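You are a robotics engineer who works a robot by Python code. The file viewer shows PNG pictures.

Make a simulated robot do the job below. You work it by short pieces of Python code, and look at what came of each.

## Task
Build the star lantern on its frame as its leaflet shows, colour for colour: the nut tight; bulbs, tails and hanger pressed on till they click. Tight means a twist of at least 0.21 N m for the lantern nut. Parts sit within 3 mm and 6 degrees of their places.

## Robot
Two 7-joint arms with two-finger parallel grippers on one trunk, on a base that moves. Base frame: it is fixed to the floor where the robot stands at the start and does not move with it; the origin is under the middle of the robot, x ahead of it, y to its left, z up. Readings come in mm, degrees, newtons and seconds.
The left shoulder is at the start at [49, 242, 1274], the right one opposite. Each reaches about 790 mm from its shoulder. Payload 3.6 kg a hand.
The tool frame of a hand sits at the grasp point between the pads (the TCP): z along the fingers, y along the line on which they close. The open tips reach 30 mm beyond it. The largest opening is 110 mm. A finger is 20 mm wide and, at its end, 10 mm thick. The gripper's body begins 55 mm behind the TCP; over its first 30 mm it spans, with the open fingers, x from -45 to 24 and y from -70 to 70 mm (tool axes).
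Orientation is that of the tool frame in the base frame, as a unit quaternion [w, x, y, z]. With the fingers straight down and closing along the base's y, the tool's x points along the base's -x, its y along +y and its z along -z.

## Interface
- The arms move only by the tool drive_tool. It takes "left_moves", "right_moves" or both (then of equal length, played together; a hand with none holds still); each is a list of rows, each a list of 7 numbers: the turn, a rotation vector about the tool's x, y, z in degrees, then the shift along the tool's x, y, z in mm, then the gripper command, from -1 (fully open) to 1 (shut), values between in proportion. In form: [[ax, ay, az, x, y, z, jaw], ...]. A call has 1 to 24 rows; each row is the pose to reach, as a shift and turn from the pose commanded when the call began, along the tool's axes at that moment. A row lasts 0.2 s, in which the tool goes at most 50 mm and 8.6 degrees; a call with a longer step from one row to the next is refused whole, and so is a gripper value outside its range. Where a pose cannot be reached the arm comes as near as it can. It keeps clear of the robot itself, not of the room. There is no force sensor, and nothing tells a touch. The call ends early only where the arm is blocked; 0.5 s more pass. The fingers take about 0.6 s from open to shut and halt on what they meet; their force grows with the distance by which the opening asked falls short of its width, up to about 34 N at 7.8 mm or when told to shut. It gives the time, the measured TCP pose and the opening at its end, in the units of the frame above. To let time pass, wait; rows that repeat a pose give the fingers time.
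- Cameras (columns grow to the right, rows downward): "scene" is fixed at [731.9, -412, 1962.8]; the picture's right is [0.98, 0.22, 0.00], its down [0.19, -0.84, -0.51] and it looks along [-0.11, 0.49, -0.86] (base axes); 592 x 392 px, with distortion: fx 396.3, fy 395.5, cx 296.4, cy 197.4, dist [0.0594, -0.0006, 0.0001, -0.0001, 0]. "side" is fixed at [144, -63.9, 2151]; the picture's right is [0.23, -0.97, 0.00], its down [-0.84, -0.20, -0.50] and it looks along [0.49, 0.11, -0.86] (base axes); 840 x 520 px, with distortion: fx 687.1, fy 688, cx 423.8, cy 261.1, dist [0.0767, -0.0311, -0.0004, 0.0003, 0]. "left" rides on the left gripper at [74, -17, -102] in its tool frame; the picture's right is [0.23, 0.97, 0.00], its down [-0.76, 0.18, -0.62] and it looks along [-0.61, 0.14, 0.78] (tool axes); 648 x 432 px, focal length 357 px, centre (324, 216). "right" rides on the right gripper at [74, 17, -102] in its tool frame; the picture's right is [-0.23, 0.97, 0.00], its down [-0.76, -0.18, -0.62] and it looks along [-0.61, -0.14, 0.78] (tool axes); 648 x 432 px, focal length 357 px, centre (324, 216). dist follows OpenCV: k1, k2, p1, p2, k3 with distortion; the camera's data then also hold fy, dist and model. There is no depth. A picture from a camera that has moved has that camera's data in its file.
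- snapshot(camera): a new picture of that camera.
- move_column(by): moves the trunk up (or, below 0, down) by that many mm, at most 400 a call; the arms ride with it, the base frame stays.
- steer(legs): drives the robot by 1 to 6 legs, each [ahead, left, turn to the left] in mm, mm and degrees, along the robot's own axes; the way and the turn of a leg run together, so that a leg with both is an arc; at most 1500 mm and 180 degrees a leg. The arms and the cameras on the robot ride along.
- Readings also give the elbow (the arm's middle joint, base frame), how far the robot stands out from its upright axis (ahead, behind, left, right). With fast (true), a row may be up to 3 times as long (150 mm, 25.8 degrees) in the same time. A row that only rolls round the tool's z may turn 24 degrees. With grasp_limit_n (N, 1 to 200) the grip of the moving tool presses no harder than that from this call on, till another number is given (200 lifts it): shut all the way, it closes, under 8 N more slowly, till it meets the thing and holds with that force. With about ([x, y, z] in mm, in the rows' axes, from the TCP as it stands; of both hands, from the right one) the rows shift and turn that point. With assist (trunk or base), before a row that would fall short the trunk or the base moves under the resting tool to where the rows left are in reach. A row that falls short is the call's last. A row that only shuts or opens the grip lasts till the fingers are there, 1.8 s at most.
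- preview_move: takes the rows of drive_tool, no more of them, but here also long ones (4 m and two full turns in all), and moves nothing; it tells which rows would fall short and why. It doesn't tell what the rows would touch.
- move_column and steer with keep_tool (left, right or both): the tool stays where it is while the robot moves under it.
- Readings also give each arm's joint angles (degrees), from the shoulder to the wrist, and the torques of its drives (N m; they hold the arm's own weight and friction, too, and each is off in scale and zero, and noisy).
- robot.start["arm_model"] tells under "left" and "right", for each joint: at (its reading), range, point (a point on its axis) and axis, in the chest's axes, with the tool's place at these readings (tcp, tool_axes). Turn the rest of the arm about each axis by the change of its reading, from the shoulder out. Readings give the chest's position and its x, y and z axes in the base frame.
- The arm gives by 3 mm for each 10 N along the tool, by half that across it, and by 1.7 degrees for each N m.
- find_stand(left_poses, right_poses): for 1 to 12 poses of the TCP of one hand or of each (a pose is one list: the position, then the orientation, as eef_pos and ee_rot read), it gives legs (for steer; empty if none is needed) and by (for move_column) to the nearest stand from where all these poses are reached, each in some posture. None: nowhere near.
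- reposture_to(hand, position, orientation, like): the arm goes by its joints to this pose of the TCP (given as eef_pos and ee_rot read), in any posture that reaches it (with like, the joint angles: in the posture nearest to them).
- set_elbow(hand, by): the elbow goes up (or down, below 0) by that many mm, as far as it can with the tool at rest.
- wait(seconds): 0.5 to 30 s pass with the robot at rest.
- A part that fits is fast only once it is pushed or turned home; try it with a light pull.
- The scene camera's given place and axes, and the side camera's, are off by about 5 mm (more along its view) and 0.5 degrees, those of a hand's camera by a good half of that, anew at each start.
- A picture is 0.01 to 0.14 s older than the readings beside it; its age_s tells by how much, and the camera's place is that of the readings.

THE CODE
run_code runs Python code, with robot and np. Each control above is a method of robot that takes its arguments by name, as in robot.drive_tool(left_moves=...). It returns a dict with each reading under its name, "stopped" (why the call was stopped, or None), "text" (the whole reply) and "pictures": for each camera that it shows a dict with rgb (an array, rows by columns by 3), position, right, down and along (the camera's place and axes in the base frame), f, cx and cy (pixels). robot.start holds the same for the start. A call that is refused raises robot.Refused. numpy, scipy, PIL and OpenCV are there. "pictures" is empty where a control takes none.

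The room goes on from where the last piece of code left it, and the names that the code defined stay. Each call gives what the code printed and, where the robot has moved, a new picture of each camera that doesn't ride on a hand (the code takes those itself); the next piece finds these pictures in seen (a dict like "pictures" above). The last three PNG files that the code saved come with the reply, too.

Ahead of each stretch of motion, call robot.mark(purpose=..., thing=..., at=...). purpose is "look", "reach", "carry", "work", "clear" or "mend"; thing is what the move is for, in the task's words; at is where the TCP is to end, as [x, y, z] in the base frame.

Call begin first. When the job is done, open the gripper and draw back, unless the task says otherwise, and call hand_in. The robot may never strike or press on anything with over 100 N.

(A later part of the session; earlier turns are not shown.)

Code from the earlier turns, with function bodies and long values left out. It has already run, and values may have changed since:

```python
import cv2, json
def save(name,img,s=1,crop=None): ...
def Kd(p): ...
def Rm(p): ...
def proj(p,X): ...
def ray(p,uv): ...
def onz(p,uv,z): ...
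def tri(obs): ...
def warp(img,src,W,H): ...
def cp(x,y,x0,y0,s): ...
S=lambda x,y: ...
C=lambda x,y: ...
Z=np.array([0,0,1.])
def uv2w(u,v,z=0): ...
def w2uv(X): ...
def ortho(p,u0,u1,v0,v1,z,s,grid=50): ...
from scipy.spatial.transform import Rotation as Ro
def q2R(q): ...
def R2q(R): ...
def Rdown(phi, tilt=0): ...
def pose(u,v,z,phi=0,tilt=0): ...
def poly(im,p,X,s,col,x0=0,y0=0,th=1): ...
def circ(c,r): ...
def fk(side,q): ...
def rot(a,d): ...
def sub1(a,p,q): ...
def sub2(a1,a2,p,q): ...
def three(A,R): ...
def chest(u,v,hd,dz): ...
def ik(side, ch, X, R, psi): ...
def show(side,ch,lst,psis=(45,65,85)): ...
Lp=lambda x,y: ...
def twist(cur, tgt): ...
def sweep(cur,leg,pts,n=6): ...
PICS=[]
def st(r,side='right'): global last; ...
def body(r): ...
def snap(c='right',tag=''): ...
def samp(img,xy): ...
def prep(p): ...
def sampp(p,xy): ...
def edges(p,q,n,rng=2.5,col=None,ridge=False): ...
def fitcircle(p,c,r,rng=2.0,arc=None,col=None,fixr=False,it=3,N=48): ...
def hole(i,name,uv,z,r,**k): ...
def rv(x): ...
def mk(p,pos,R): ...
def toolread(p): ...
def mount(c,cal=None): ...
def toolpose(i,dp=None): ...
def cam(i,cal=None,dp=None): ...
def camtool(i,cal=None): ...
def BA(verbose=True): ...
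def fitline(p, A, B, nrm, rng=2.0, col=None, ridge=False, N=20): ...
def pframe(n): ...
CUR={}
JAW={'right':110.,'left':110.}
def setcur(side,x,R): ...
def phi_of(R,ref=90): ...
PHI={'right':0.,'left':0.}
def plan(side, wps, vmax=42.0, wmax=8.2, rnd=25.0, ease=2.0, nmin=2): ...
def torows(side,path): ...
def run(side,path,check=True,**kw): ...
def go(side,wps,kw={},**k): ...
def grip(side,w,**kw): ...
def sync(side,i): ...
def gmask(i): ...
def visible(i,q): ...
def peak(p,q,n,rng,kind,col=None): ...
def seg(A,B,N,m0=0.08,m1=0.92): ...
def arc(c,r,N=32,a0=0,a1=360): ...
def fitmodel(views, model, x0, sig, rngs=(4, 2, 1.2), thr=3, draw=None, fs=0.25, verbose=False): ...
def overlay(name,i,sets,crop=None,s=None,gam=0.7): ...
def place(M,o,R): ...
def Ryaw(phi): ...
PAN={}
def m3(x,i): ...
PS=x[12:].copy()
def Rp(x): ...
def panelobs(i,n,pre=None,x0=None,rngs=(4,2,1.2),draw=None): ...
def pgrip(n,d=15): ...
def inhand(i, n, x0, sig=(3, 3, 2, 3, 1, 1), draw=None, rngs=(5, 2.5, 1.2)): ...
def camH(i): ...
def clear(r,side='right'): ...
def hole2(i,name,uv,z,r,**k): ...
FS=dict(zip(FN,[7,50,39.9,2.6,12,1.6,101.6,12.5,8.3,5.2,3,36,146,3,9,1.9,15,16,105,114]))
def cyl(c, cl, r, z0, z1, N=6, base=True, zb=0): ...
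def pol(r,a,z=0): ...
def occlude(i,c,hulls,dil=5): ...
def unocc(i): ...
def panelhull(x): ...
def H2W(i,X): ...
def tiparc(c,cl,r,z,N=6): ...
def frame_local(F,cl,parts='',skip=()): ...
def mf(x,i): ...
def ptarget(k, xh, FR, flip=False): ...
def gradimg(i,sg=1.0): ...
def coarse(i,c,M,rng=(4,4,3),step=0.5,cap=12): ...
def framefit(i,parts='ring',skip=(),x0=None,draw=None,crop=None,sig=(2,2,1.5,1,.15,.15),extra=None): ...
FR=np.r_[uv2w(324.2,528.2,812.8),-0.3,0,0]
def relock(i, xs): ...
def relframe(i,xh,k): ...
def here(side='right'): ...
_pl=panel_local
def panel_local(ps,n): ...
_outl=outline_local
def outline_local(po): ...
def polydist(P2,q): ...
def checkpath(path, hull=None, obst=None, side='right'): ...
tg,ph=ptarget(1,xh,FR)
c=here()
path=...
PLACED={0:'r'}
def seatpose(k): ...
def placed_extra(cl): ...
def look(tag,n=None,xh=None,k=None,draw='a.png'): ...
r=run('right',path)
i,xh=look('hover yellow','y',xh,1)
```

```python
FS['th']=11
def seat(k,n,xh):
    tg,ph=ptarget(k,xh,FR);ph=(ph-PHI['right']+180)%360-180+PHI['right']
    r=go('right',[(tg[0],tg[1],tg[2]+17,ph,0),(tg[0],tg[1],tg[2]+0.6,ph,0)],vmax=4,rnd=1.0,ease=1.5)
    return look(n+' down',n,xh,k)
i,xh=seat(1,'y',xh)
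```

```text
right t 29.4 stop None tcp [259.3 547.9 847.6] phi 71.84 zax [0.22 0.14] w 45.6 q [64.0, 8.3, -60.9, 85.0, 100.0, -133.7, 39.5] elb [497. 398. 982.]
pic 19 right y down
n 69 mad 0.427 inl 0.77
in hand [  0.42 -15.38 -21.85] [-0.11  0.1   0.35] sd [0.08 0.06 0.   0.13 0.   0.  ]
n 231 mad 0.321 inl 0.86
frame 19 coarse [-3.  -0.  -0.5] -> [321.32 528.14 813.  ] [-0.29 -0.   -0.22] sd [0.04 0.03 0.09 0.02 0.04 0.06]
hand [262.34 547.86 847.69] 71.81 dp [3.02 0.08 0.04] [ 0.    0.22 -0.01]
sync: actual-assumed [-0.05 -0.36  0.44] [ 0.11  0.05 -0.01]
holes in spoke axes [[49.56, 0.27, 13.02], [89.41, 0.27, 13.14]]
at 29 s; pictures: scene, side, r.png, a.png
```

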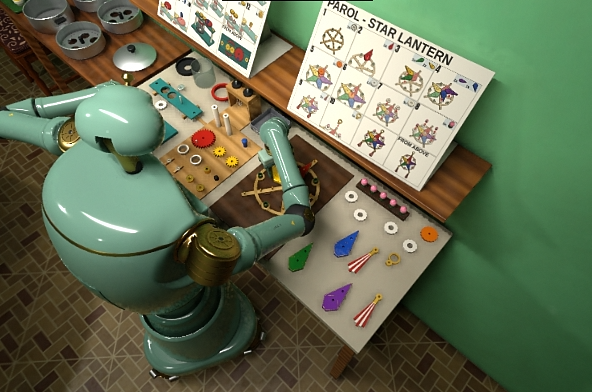

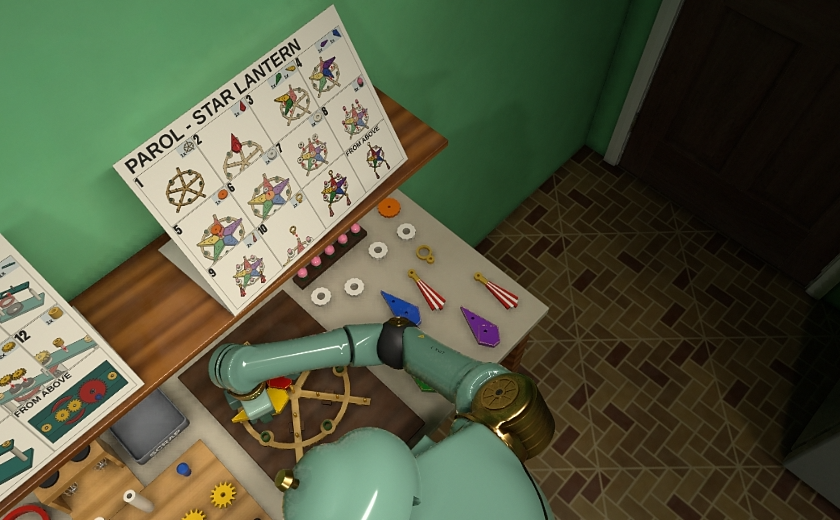

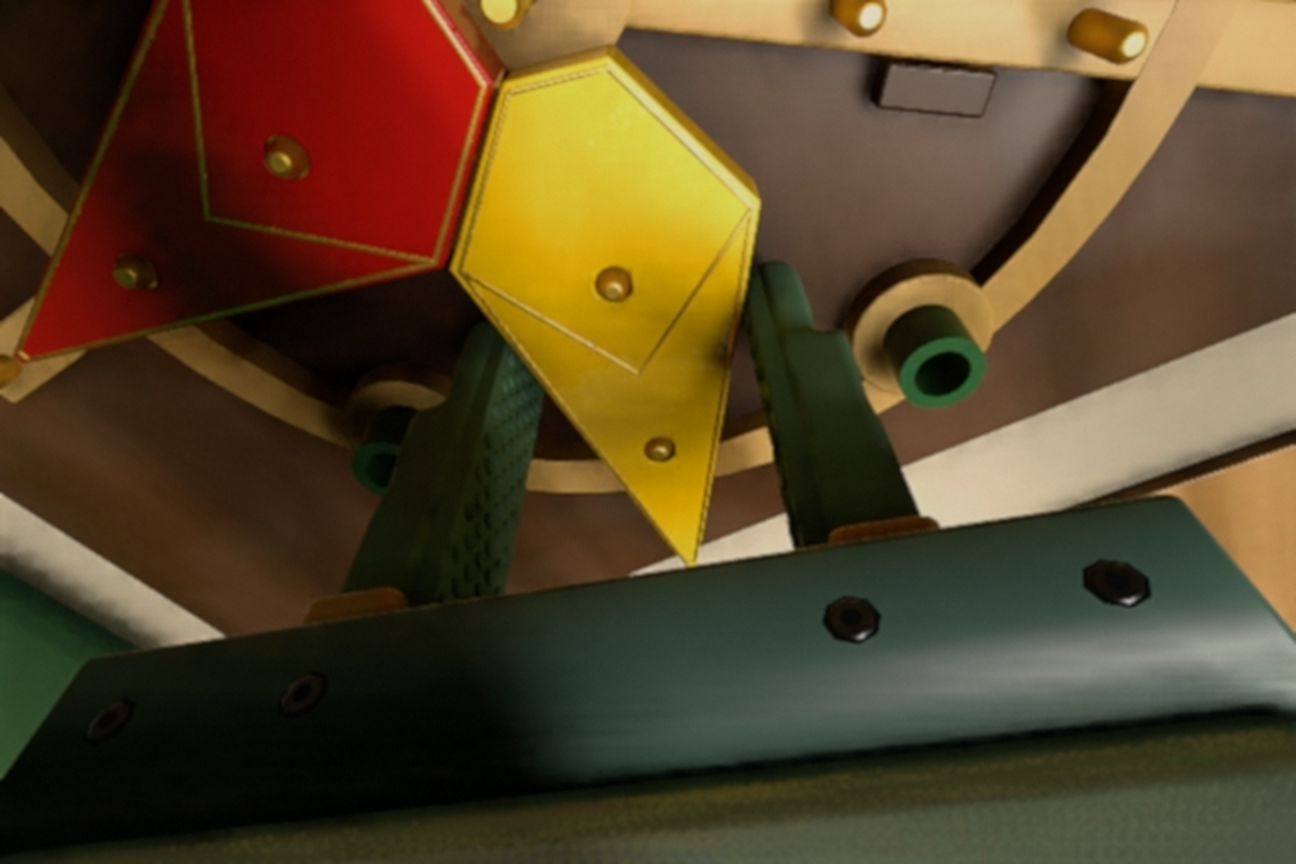

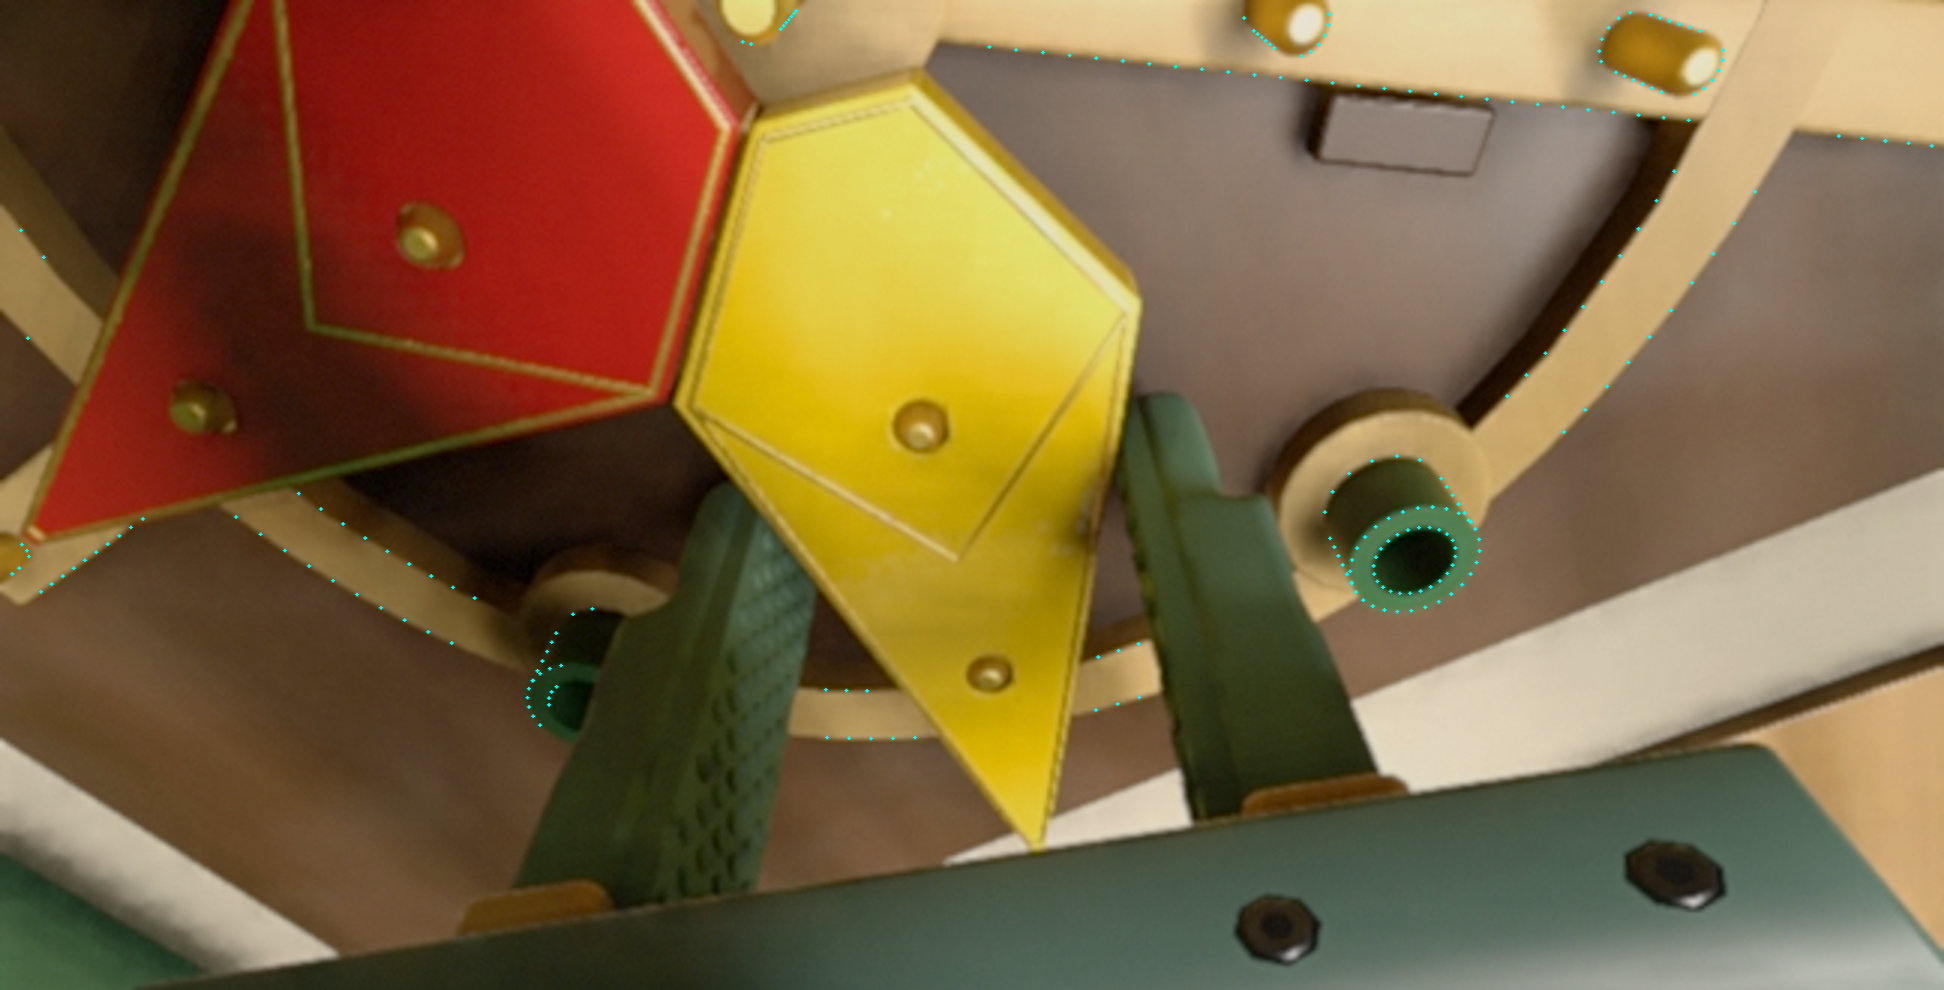

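```python
def guard(path,hull=None,lim=(8,4),obst=None,side='right'):
    import io,contextlib
    b=io.StringIO()
    with contextlib.redirect_stdout(b): checkpath(path,hull,obst,side)
    s=b.getvalue();print(s.strip());w=s.split();assert float(w[4])>=lim[0] and float(w[7])>=lim[1],'too close'
    return path
c=here();g=pgrip('g');ph=PAN['g'][3]
JAW['right']=58
path=guard(plan('right',[(c[0],c[1],874,72,58),(290,470,886,52,58),(g[0],g[1],868,ph,58),(g[0],g[1],830,ph,58)],vmax=36,rnd=16,ease=2.5))
robot.mark(purpose='clear',thing='yellow star point',at=uv2w(c[0],c[1],874).round().tolist())
grip('right',58);PLACED[1]='y'
robot.mark(purpose='reach',thing='green star point',at=uv2w(g[0],g[1],830).round().tolist())
r=run('right',path)
r=grip('right',0,grasp_limit_n=15)
p=snap('right','grip green');save('r.png',p['rgb'],2);i=len(PICS)-1
xh=inhand(i,'g',np.r_[uv2w(0.3,-15.8,-21.8),0,0,0])
```

```text
rows 14 min shelf 16.5 min obstacle 12.2 at row 3.25
right t 30.3 stop None tcp [261.6 547.8 848. ] phi 71.84 zax [0.22 0.14] w 57.6 q [64.0, 8.4, -60.9, 85.0, 100.0, -133.7, 39.3] elb [498. 391. 979.]
right t 33.5 stop None tcp [530.2 369.7 831.9] phi 4.42 zax [ 0.26 -0.01] w 57.7 q [45.1, 72.7, -61.1, 136.9, 93.5, -101.7, 88.9] elb [ 768.  212. 1064.]
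right t 34.6 stop None tcp [530.3 369.7 831.8] phi 4.42 zax [ 0.2  -0.11] w 46.2 q [45.1, 72.7, -61.1, 137.0, 93.5, -101.7, 88.9] elb [ 768.  212. 1064.]
pic 20 right grip green
n 193 mad 0.148 inl 0.96
in hand [  0.43 -15.03 -21.2 ] [-0.33  0.01  0.28] sd [0.02 0.01 0.04 0.02 0.05 0.09]
at 35 s; pictures: scene, side, r.png
```

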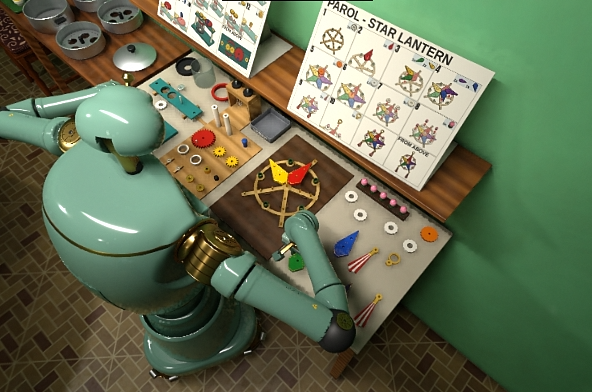

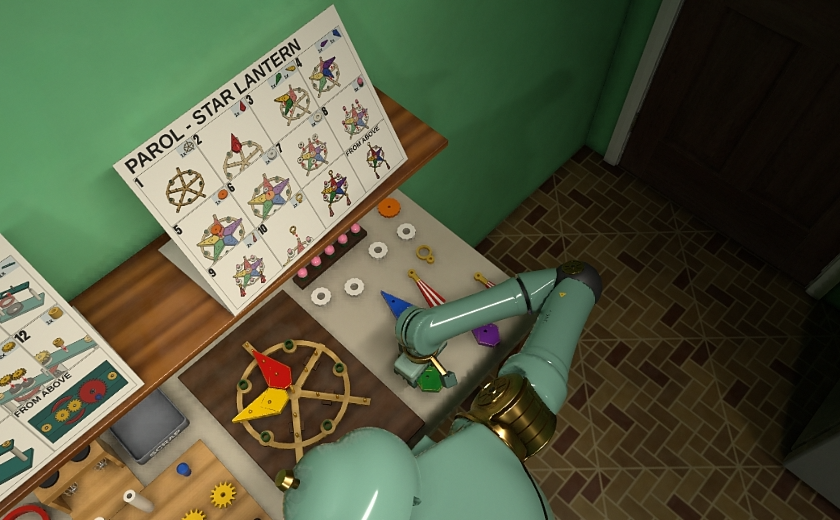

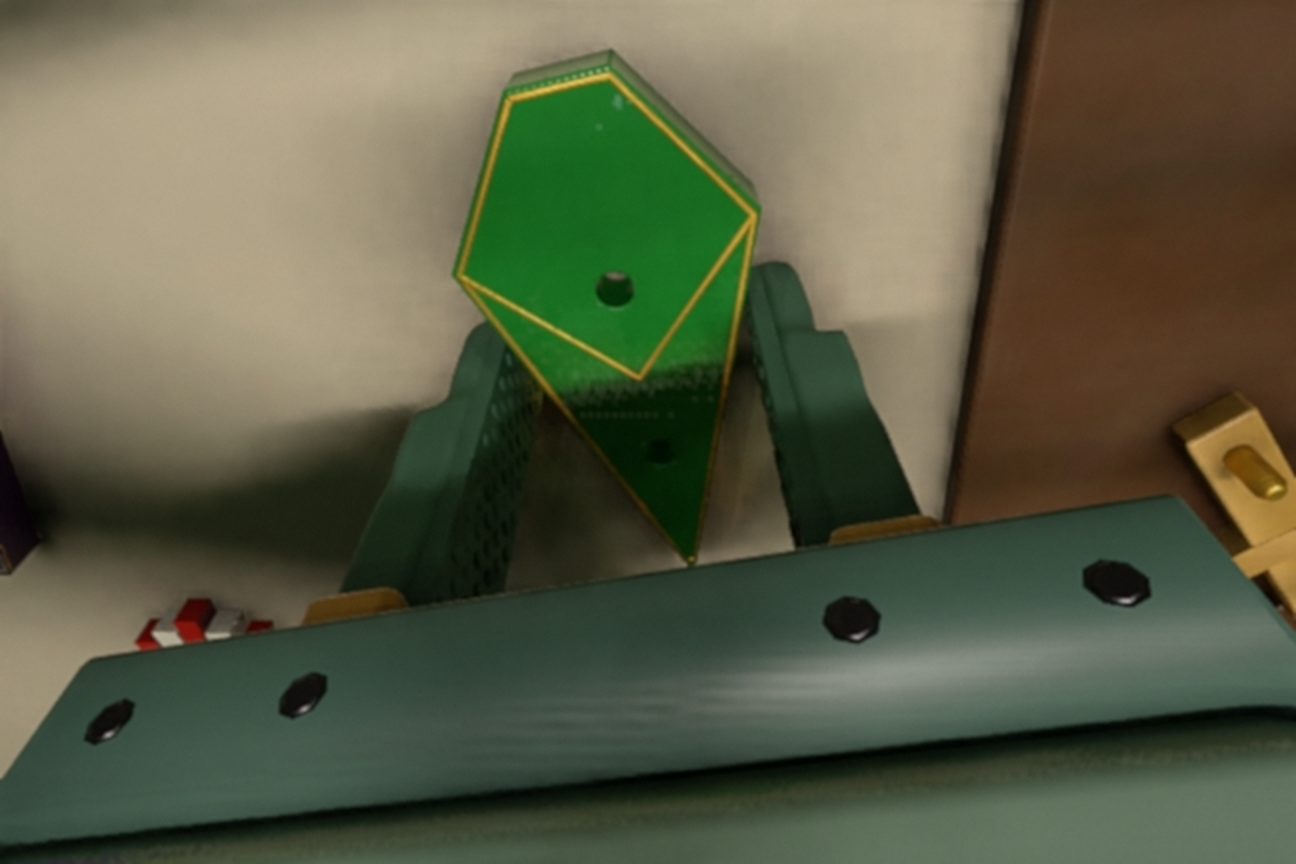

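```python
tg,ph=ptarget(2,xh,FR);c=here();print(tg,ph)
path=guard(plan('right',[(c[0]-3,c[1]+2,878,c[2]*0+12,0),(305,452,876,134,0),(tg[0],tg[1],tg[2]+19.5,ph,0)],vmax=30,rnd=25),panelhull(xh))
robot.mark(purpose='carry',thing='green star point',at=uv2w(*tg).round().tolist())
r=run('right',path);print(clear(r))
i,xh=look('hover green','g',xh,2)
```

```text
[286.42805877 475.91444989 846.00491134] 144.02807591431488
rows 20 min shelf 61.1 min obstacle 9.9 at row 19.75
right t 39.0 stop None tcp [285.5 474.2 864.1] phi 144.35 zax [0.41 0.06] w 46.2 q [63.2, 17.8, -65.8, 107.1, 111.8, -140.1, -14.1] elb [547. 384. 977.]
(np.float64(63.5), np.float64(87.3), np.float64(174.9))
pic 21 right hover green
n 168 mad 0.232 inl 0.88
in hand [  0.34 -15.08 -20.62] [-0.24 -0.36  0.93] sd [0.03 0.03 0.09 0.04 0.1  0.18]
n 218 mad 0.291 inl 0.9
frame 21 coarse [-2. -1.  0.] -> [322.11 526.66 813.12] [-0.28  0.19  0.01] sd [0.03 0.04 0.06 0.02 0.04 0.05]
hand [287.89 476.43 864.56] 144.3 dp [ 2.06  1.72 -0.16] [-0.19 -0.01 -0.02]
sync: actual-assumed [ 1.47  0.52 -0.95] [-0.08 -0.38  0.28]
holes in spoke axes [[48.08, 1.02, 31.18], [87.93, 1.27, 30.81]]
at 39 s; pictures: scene, side, r.png, a.png
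```

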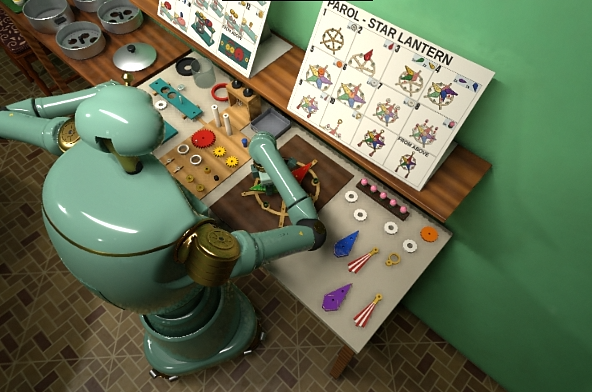

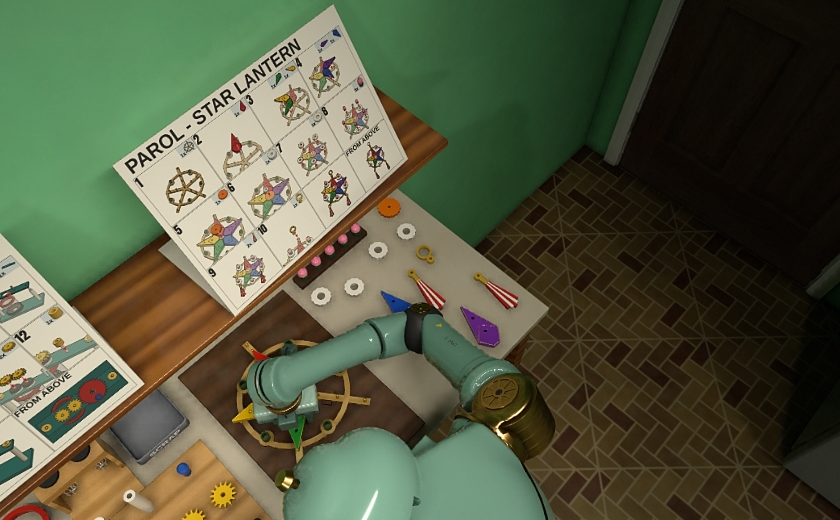

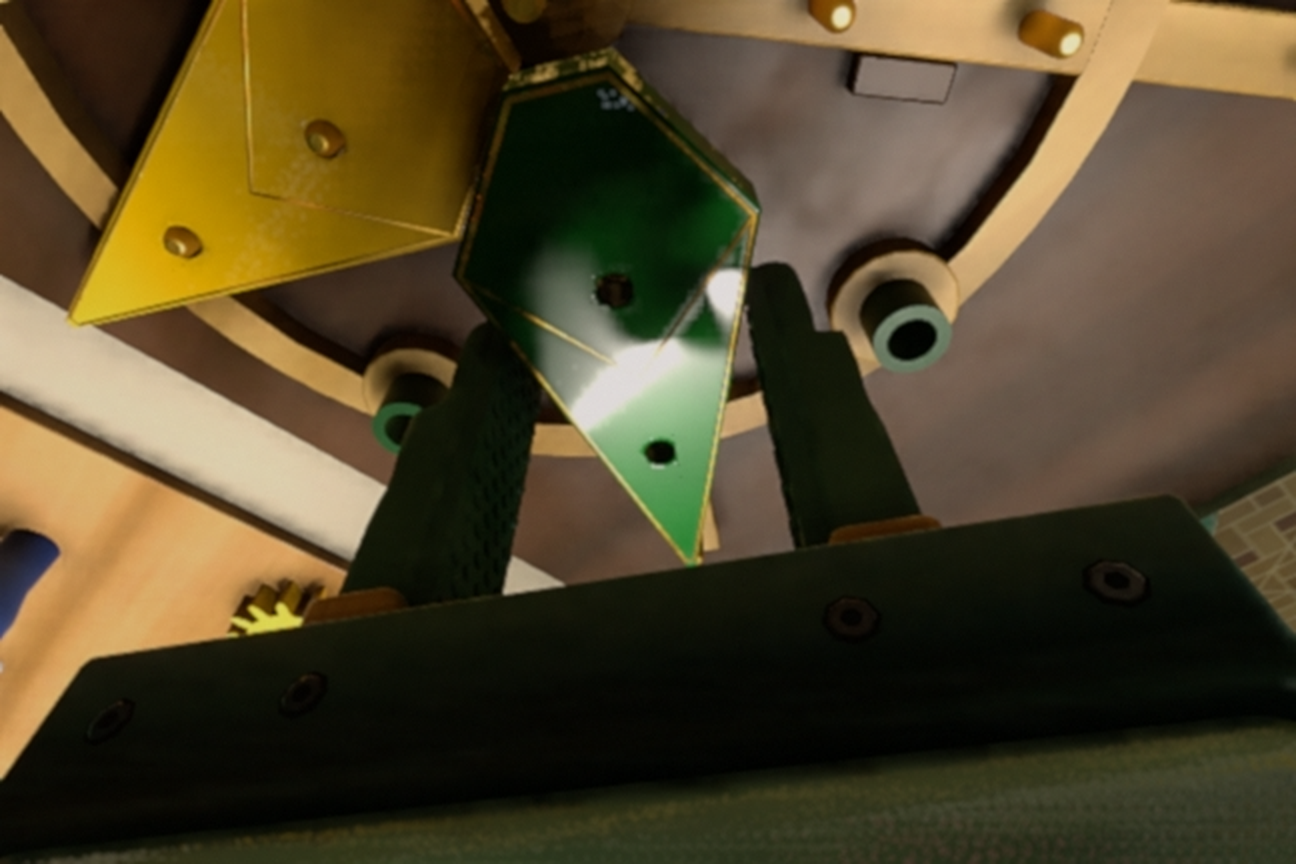

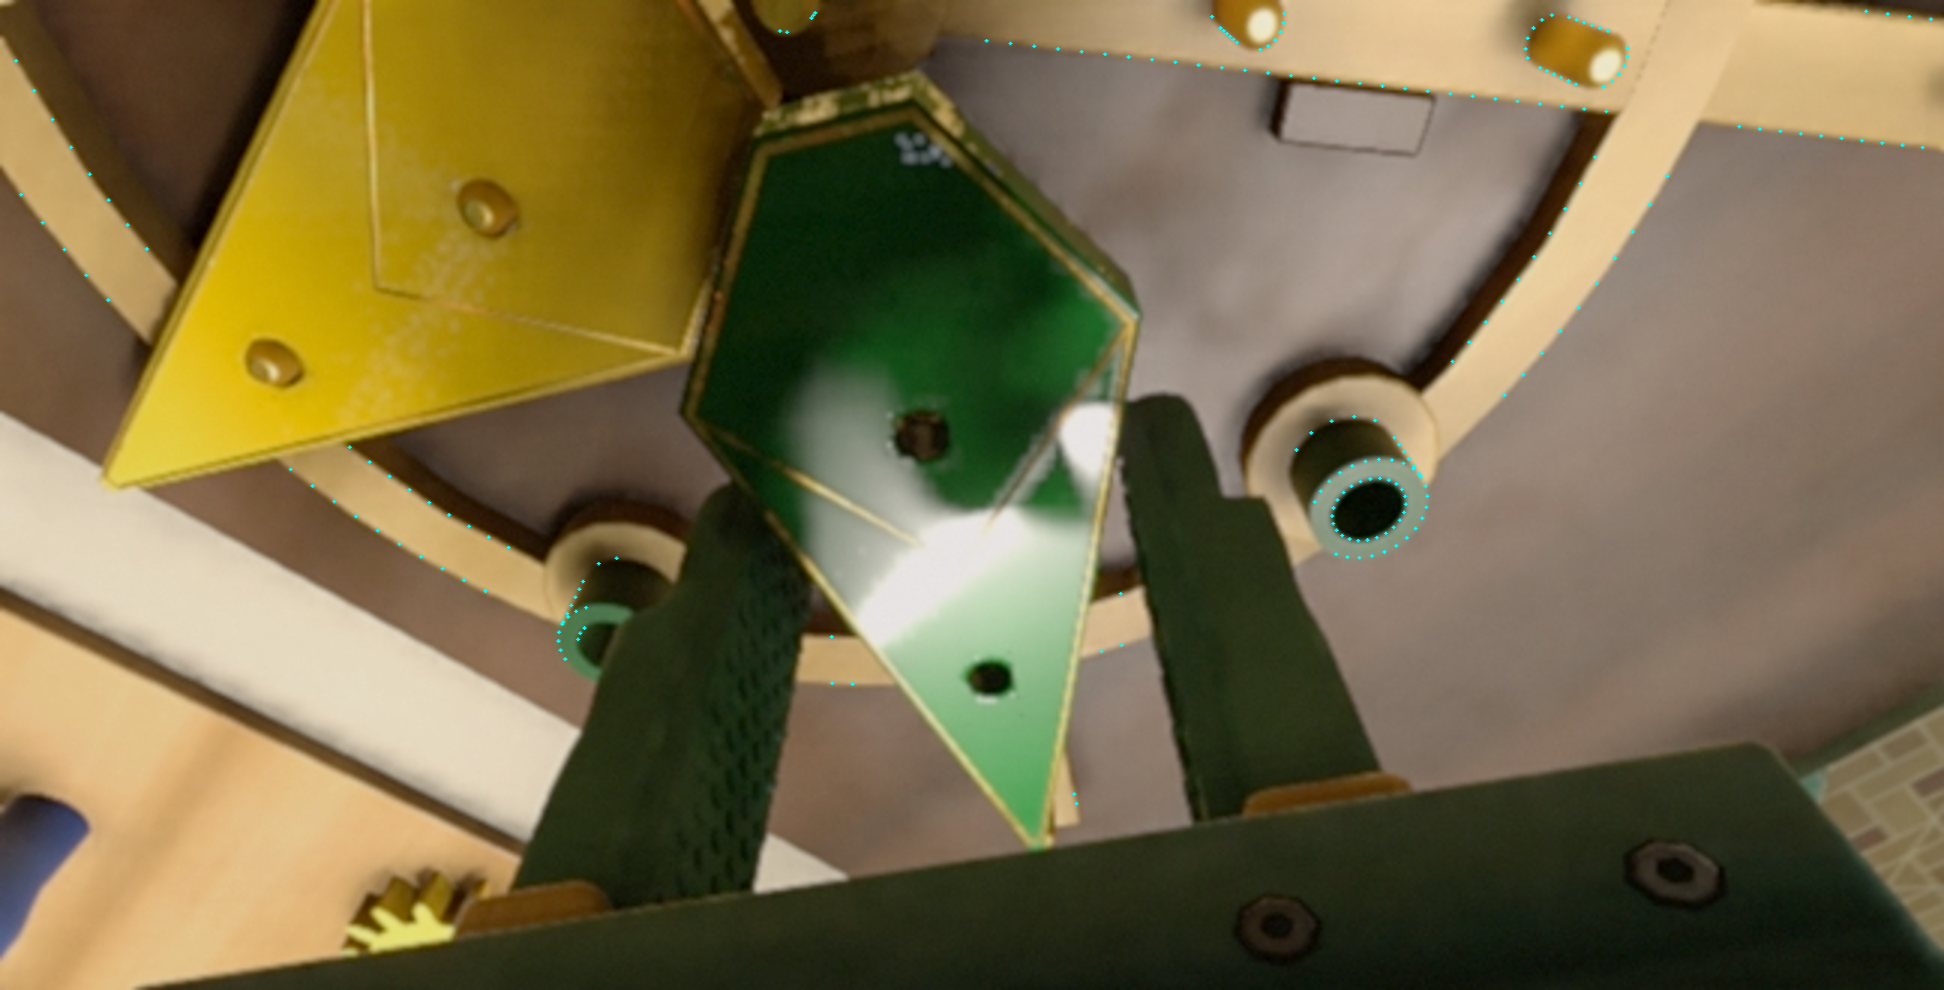

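```python
xh=np.r_[uv2w(0.4,-15.0,-21.1),-0.3,0,0.3]
i,xh=seat(2,'g',xh)
```

```text
right t 40.9 stop None tcp [284.7 474.3 846.7] phi 143.77 zax [0.02 0.32] w 46.2 q [59.7, 17.2, -64.9, 106.1, 106.7, -138.6, -16.8] elb [545. 372. 960.]
pic 22 right g down
n 157 mad 0.281 inl 0.77
in hand [  0.29 -15.12 -20.52] [-0.31 -0.52  0.73] sd [0.04 0.03 0.11 0.05 0.14 0.22]
n 224 mad 0.289 inl 0.88
frame 22 coarse [-2.  -0.5  0. ] -> [322.3  527.38 813.  ] [-0.46  0.23 -0.03] sd [0.03 0.03 0.08 0.02 0.04 0.05]
hand [286.04 475.19 846.24] 143.93 dp [2.06 0.85 0.02] [-0.23  0.02  0.16]
sync: actual-assumed [-0.38 -0.77 -0.26] [ 0.13  0.   -0.07]
holes in spoke axes [[50.16, 0.25, 12.94], [90.01, 0.2, 12.51]]
at 41 s; pictures: scene, side, r.png, a.png
```

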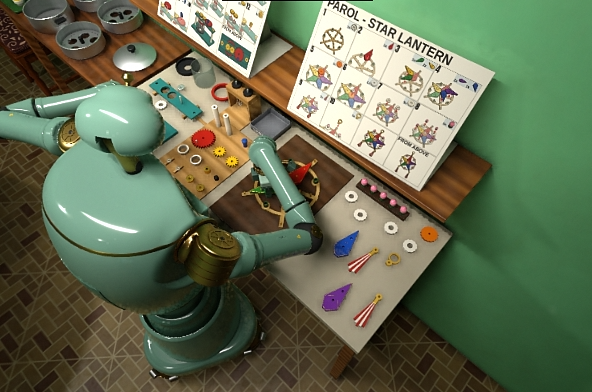

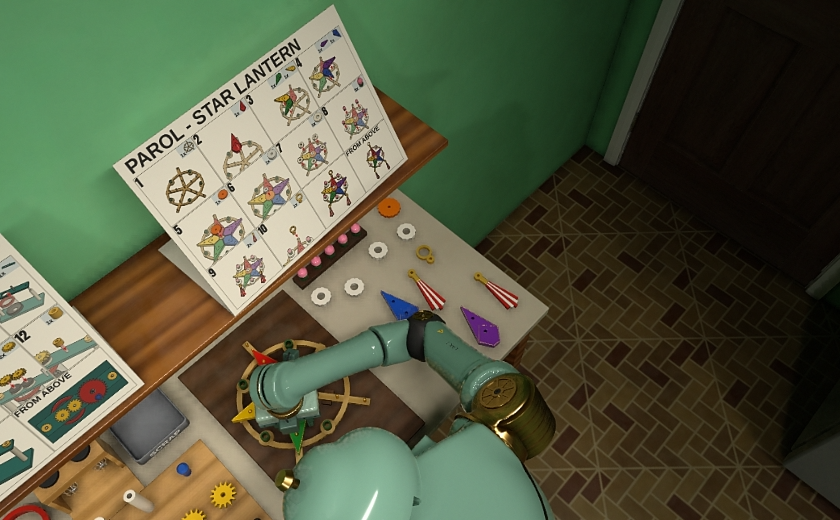

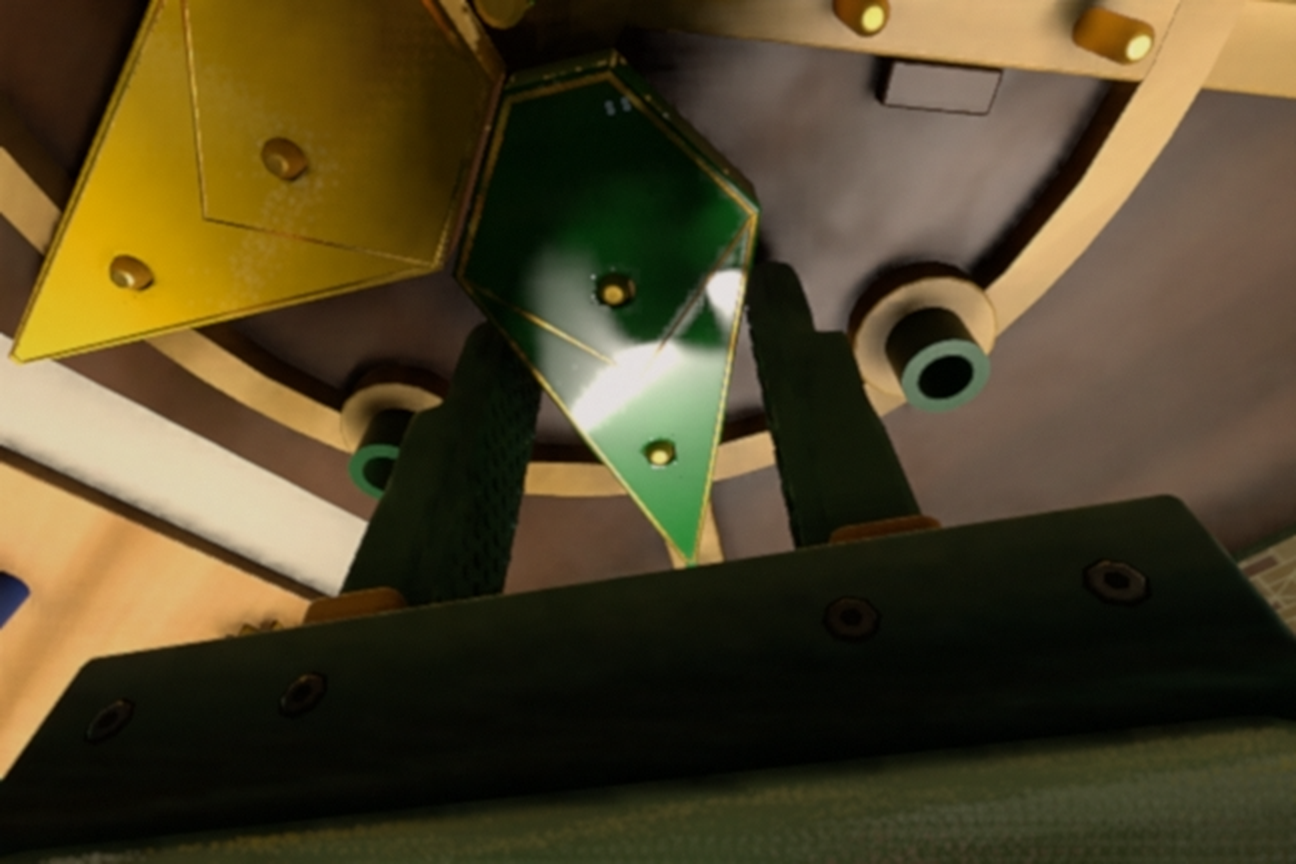

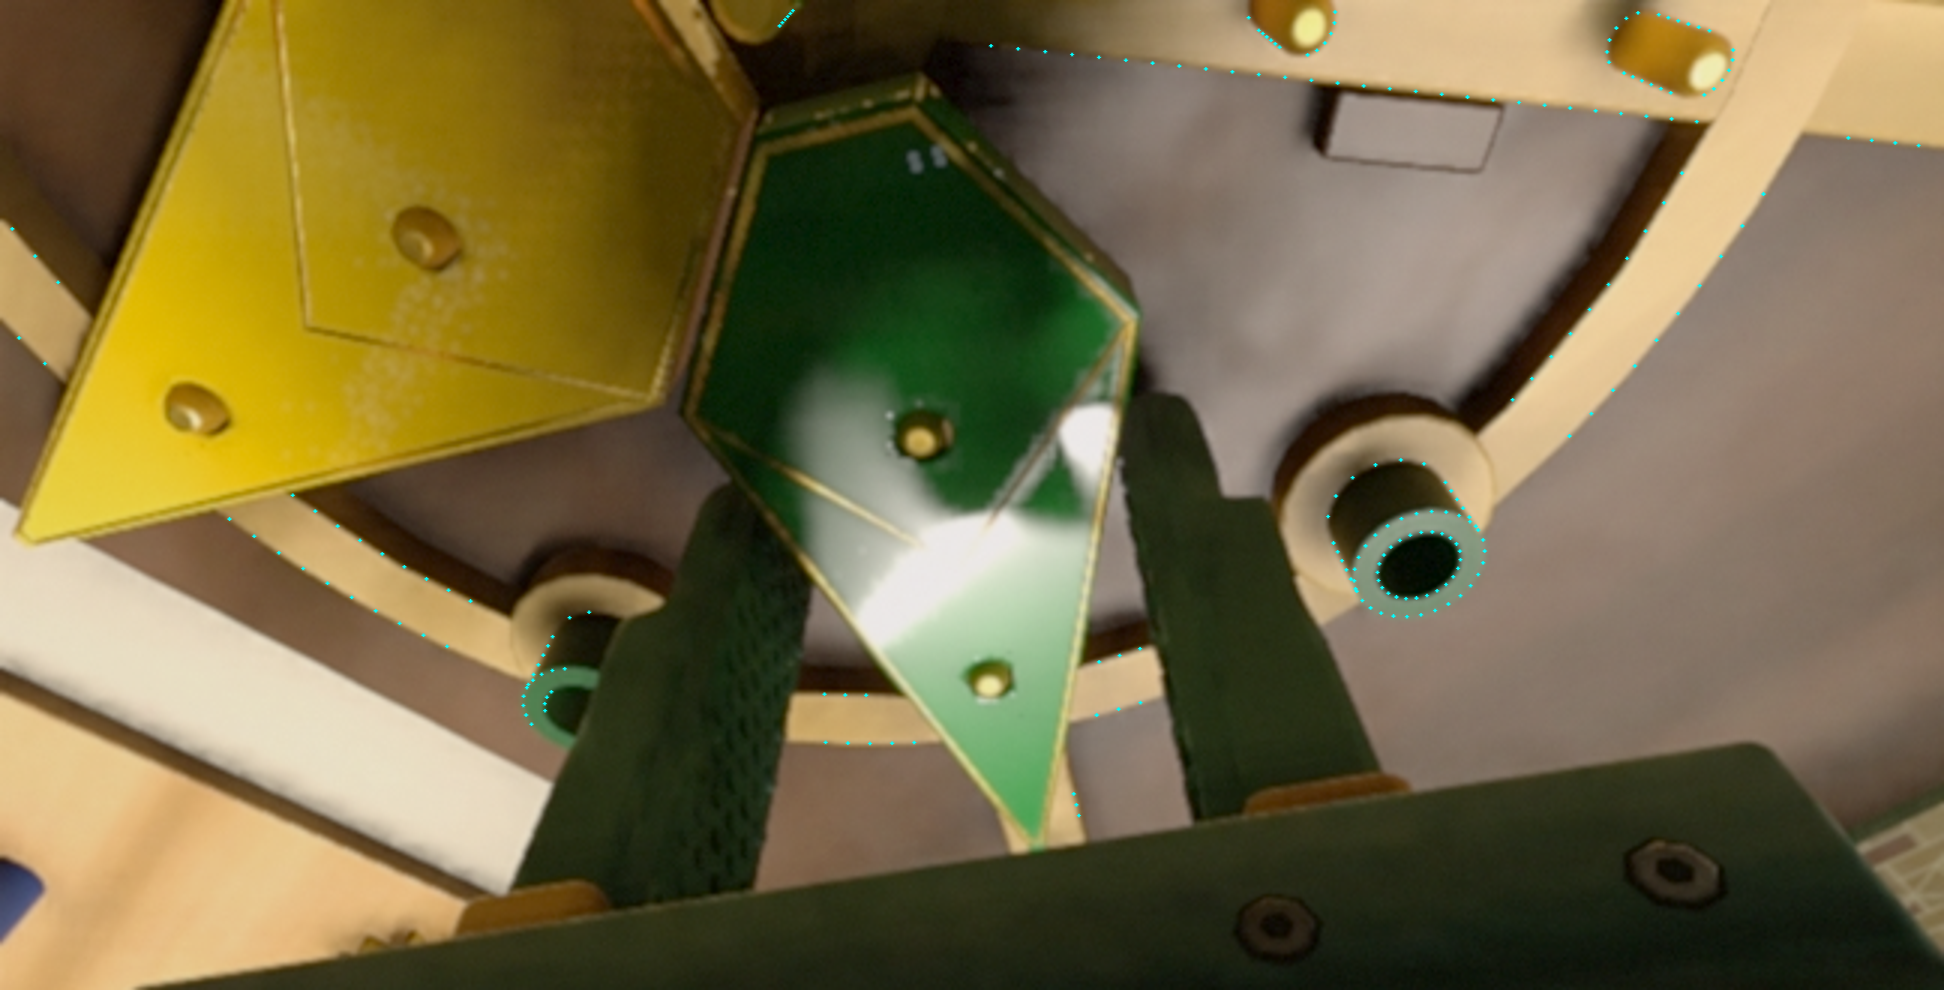

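```python
c=here();g=pgrip('p');ph=PAN['p'][3]+180
JAW['right']=58
path=guard(plan('right',[(c[0],c[1],876,144,58),(340,440,878,149,58),(g[0],g[1],868,ph,58),(g[0],g[1],830,ph,58)],vmax=38,rnd=16,ease=2.5))
robot.mark(purpose='clear',thing='green star point',at=uv2w(c[0],c[1],876).round().tolist())
grip('right',58);PLACED[2]='g'
robot.mark(purpose='reach',thing='purple star point',at=uv2w(g[0],g[1],830).round().tolist())
r=run('right',path)
r=grip('right',0,grasp_limit_n=15)
p=snap('right','grip purple');save('r.png',p['rgb'],2);i=len(PICS)-1
xh=inhand(i,'p',np.r_[uv2w(0.3,15.3,-21.6),180,0,0],draw='a.png')
```

```text
rows 16 min shelf 59.5 min obstacle 52.0 at row 2.5
right t 41.5 stop None tcp [284.  474.8 846.8] phi 143.77 zax [0.02 0.32] w 58.1 q [59.8, 17.2, -65.0, 106.0, 106.9, -138.6, -16.7] elb [545. 376. 964.]
right t 45.2 stop None tcp [692.5 350.2 830.3] phi 173.39 zax [-0.28 -0.22] w 58.1 q [-27.0, 60.3, 27.2, 124.4, 100.5, -112.9, -118.6] elb [ 757.   67. 1025.]
right t 46.4 stop None tcp [691.1 350.2 830.2] phi 173.39 zax [0.16 0.03] w 45.4 q [-27.0, 60.2, 27.1, 124.8, 99.9, -112.8, -118.2] elb [ 755.   68. 1024.]
pic 23 right grip purple
n 179 mad 0.133 inl 0.95
in hand [  0.3   17.76 -21.77] [ 1.7913e+02 -4.3000e-01 -1.2000e-01] sd [0.03 0.03 0.06 0.02 0.06 0.07]
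at 46 s; pictures: scene, side, r.png, a.png
```

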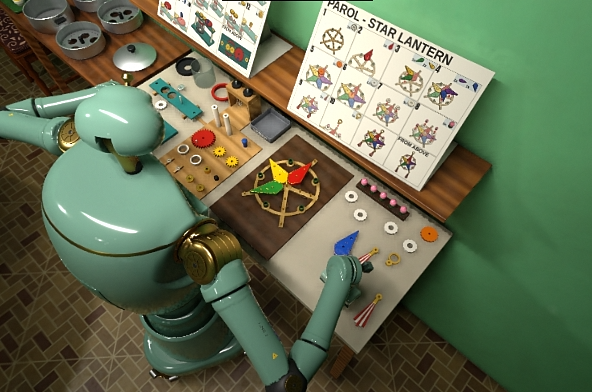

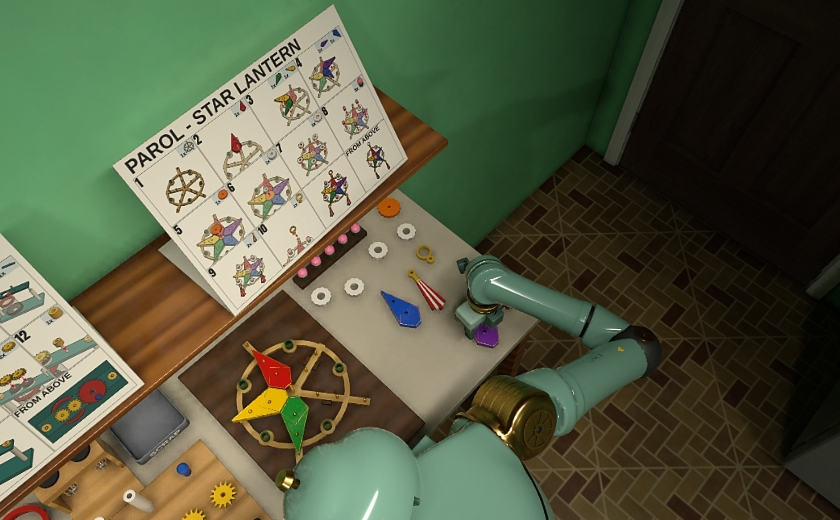

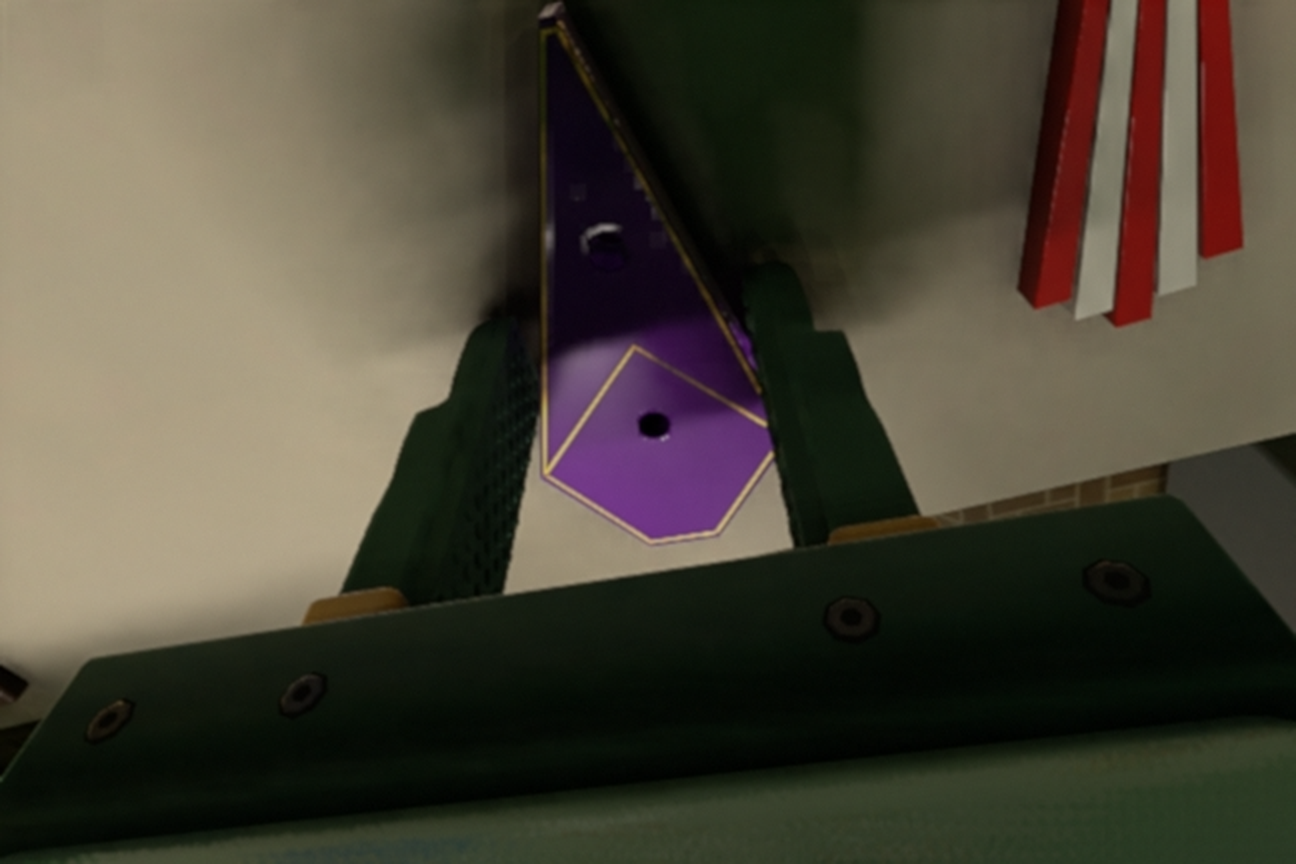

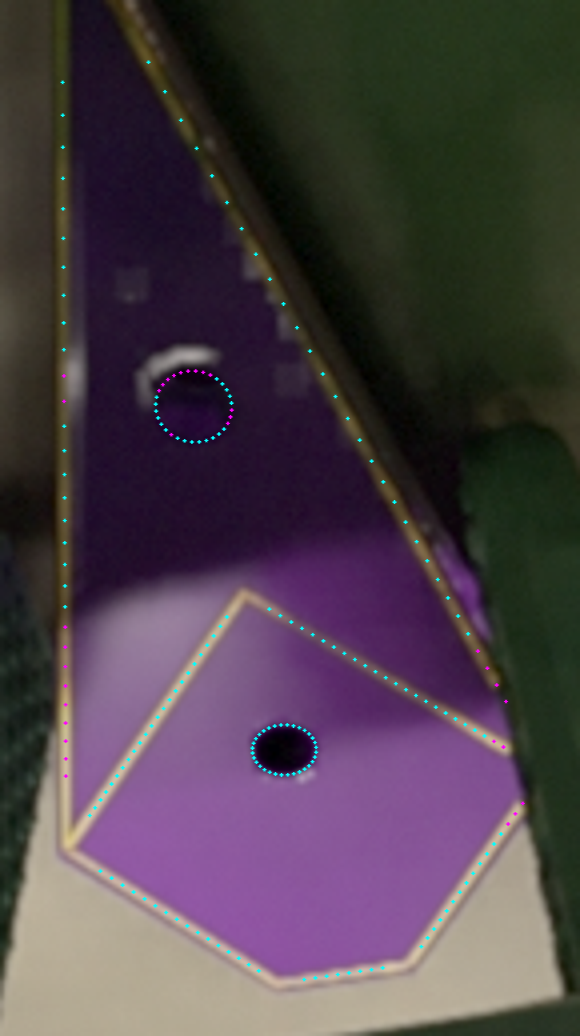

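```python
tg,ph=ptarget(4,xh,FR);c=here();print(tg,ph)
path=guard(plan('right',[(c[0]-3,c[1]+2,874,170,0),(425,545,872,ph+4,0),(tg[0],tg[1],tg[2]+19.5,ph,0)],vmax=36,rnd=25),panelhull(xh))
robot.mark(purpose='carry',thing='purple star point',at=uv2w(*tg).round().tolist())
r=run('right',path);print(clear(r))
i,xh=look('hover purple','p',xh,4)
```

```text
[388.2656704  548.61318106 846.56820622] 108.57315646218629
rows 14 min shelf 18.2 min obstacle 9.9 at row 13.75
right t 50.1 stop None tcp [386.9 548.9 865.8] phi 108.64 zax [ 0.05 -0.1 ] w 45.4 q [63.5, 28.8, -57.3, 98.8, 109.1, -133.9, -2.6] elb [608. 370. 993.]
(np.float64(22.0), np.float64(44.7), np.float64(175.9))
pic 24 right hover purple
n 190 mad 0.149 inl 0.96
in hand [  0.1   17.59 -21.54] [ 1.7924e+02 -4.9000e-01  1.0000e-02] sd [0.03 0.03 0.06 0.02 0.06 0.07]
n 354 mad 0.419 inl 0.82
frame 24 coarse [-3.   0.5 -0.5] -> [321.22 528.62 812.01] [-0.28  0.15 -0.39] sd [0.03 0.03 0.09 0.03 0.04 0.08]
hand [389.31 548.33 866.76] 108.6 dp [ 3.36 -0.3   0.29] [-0.15  0.39 -0.02]
sync: actual-assumed [ 1.04 -0.29  0.69] [-0.23  0.34  0.02]
holes in spoke axes [[50.41, -0.84, 32.54], [90.26, -0.75, 32.6]]
at 50 s; pictures: scene, side, r.png, a.png
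```

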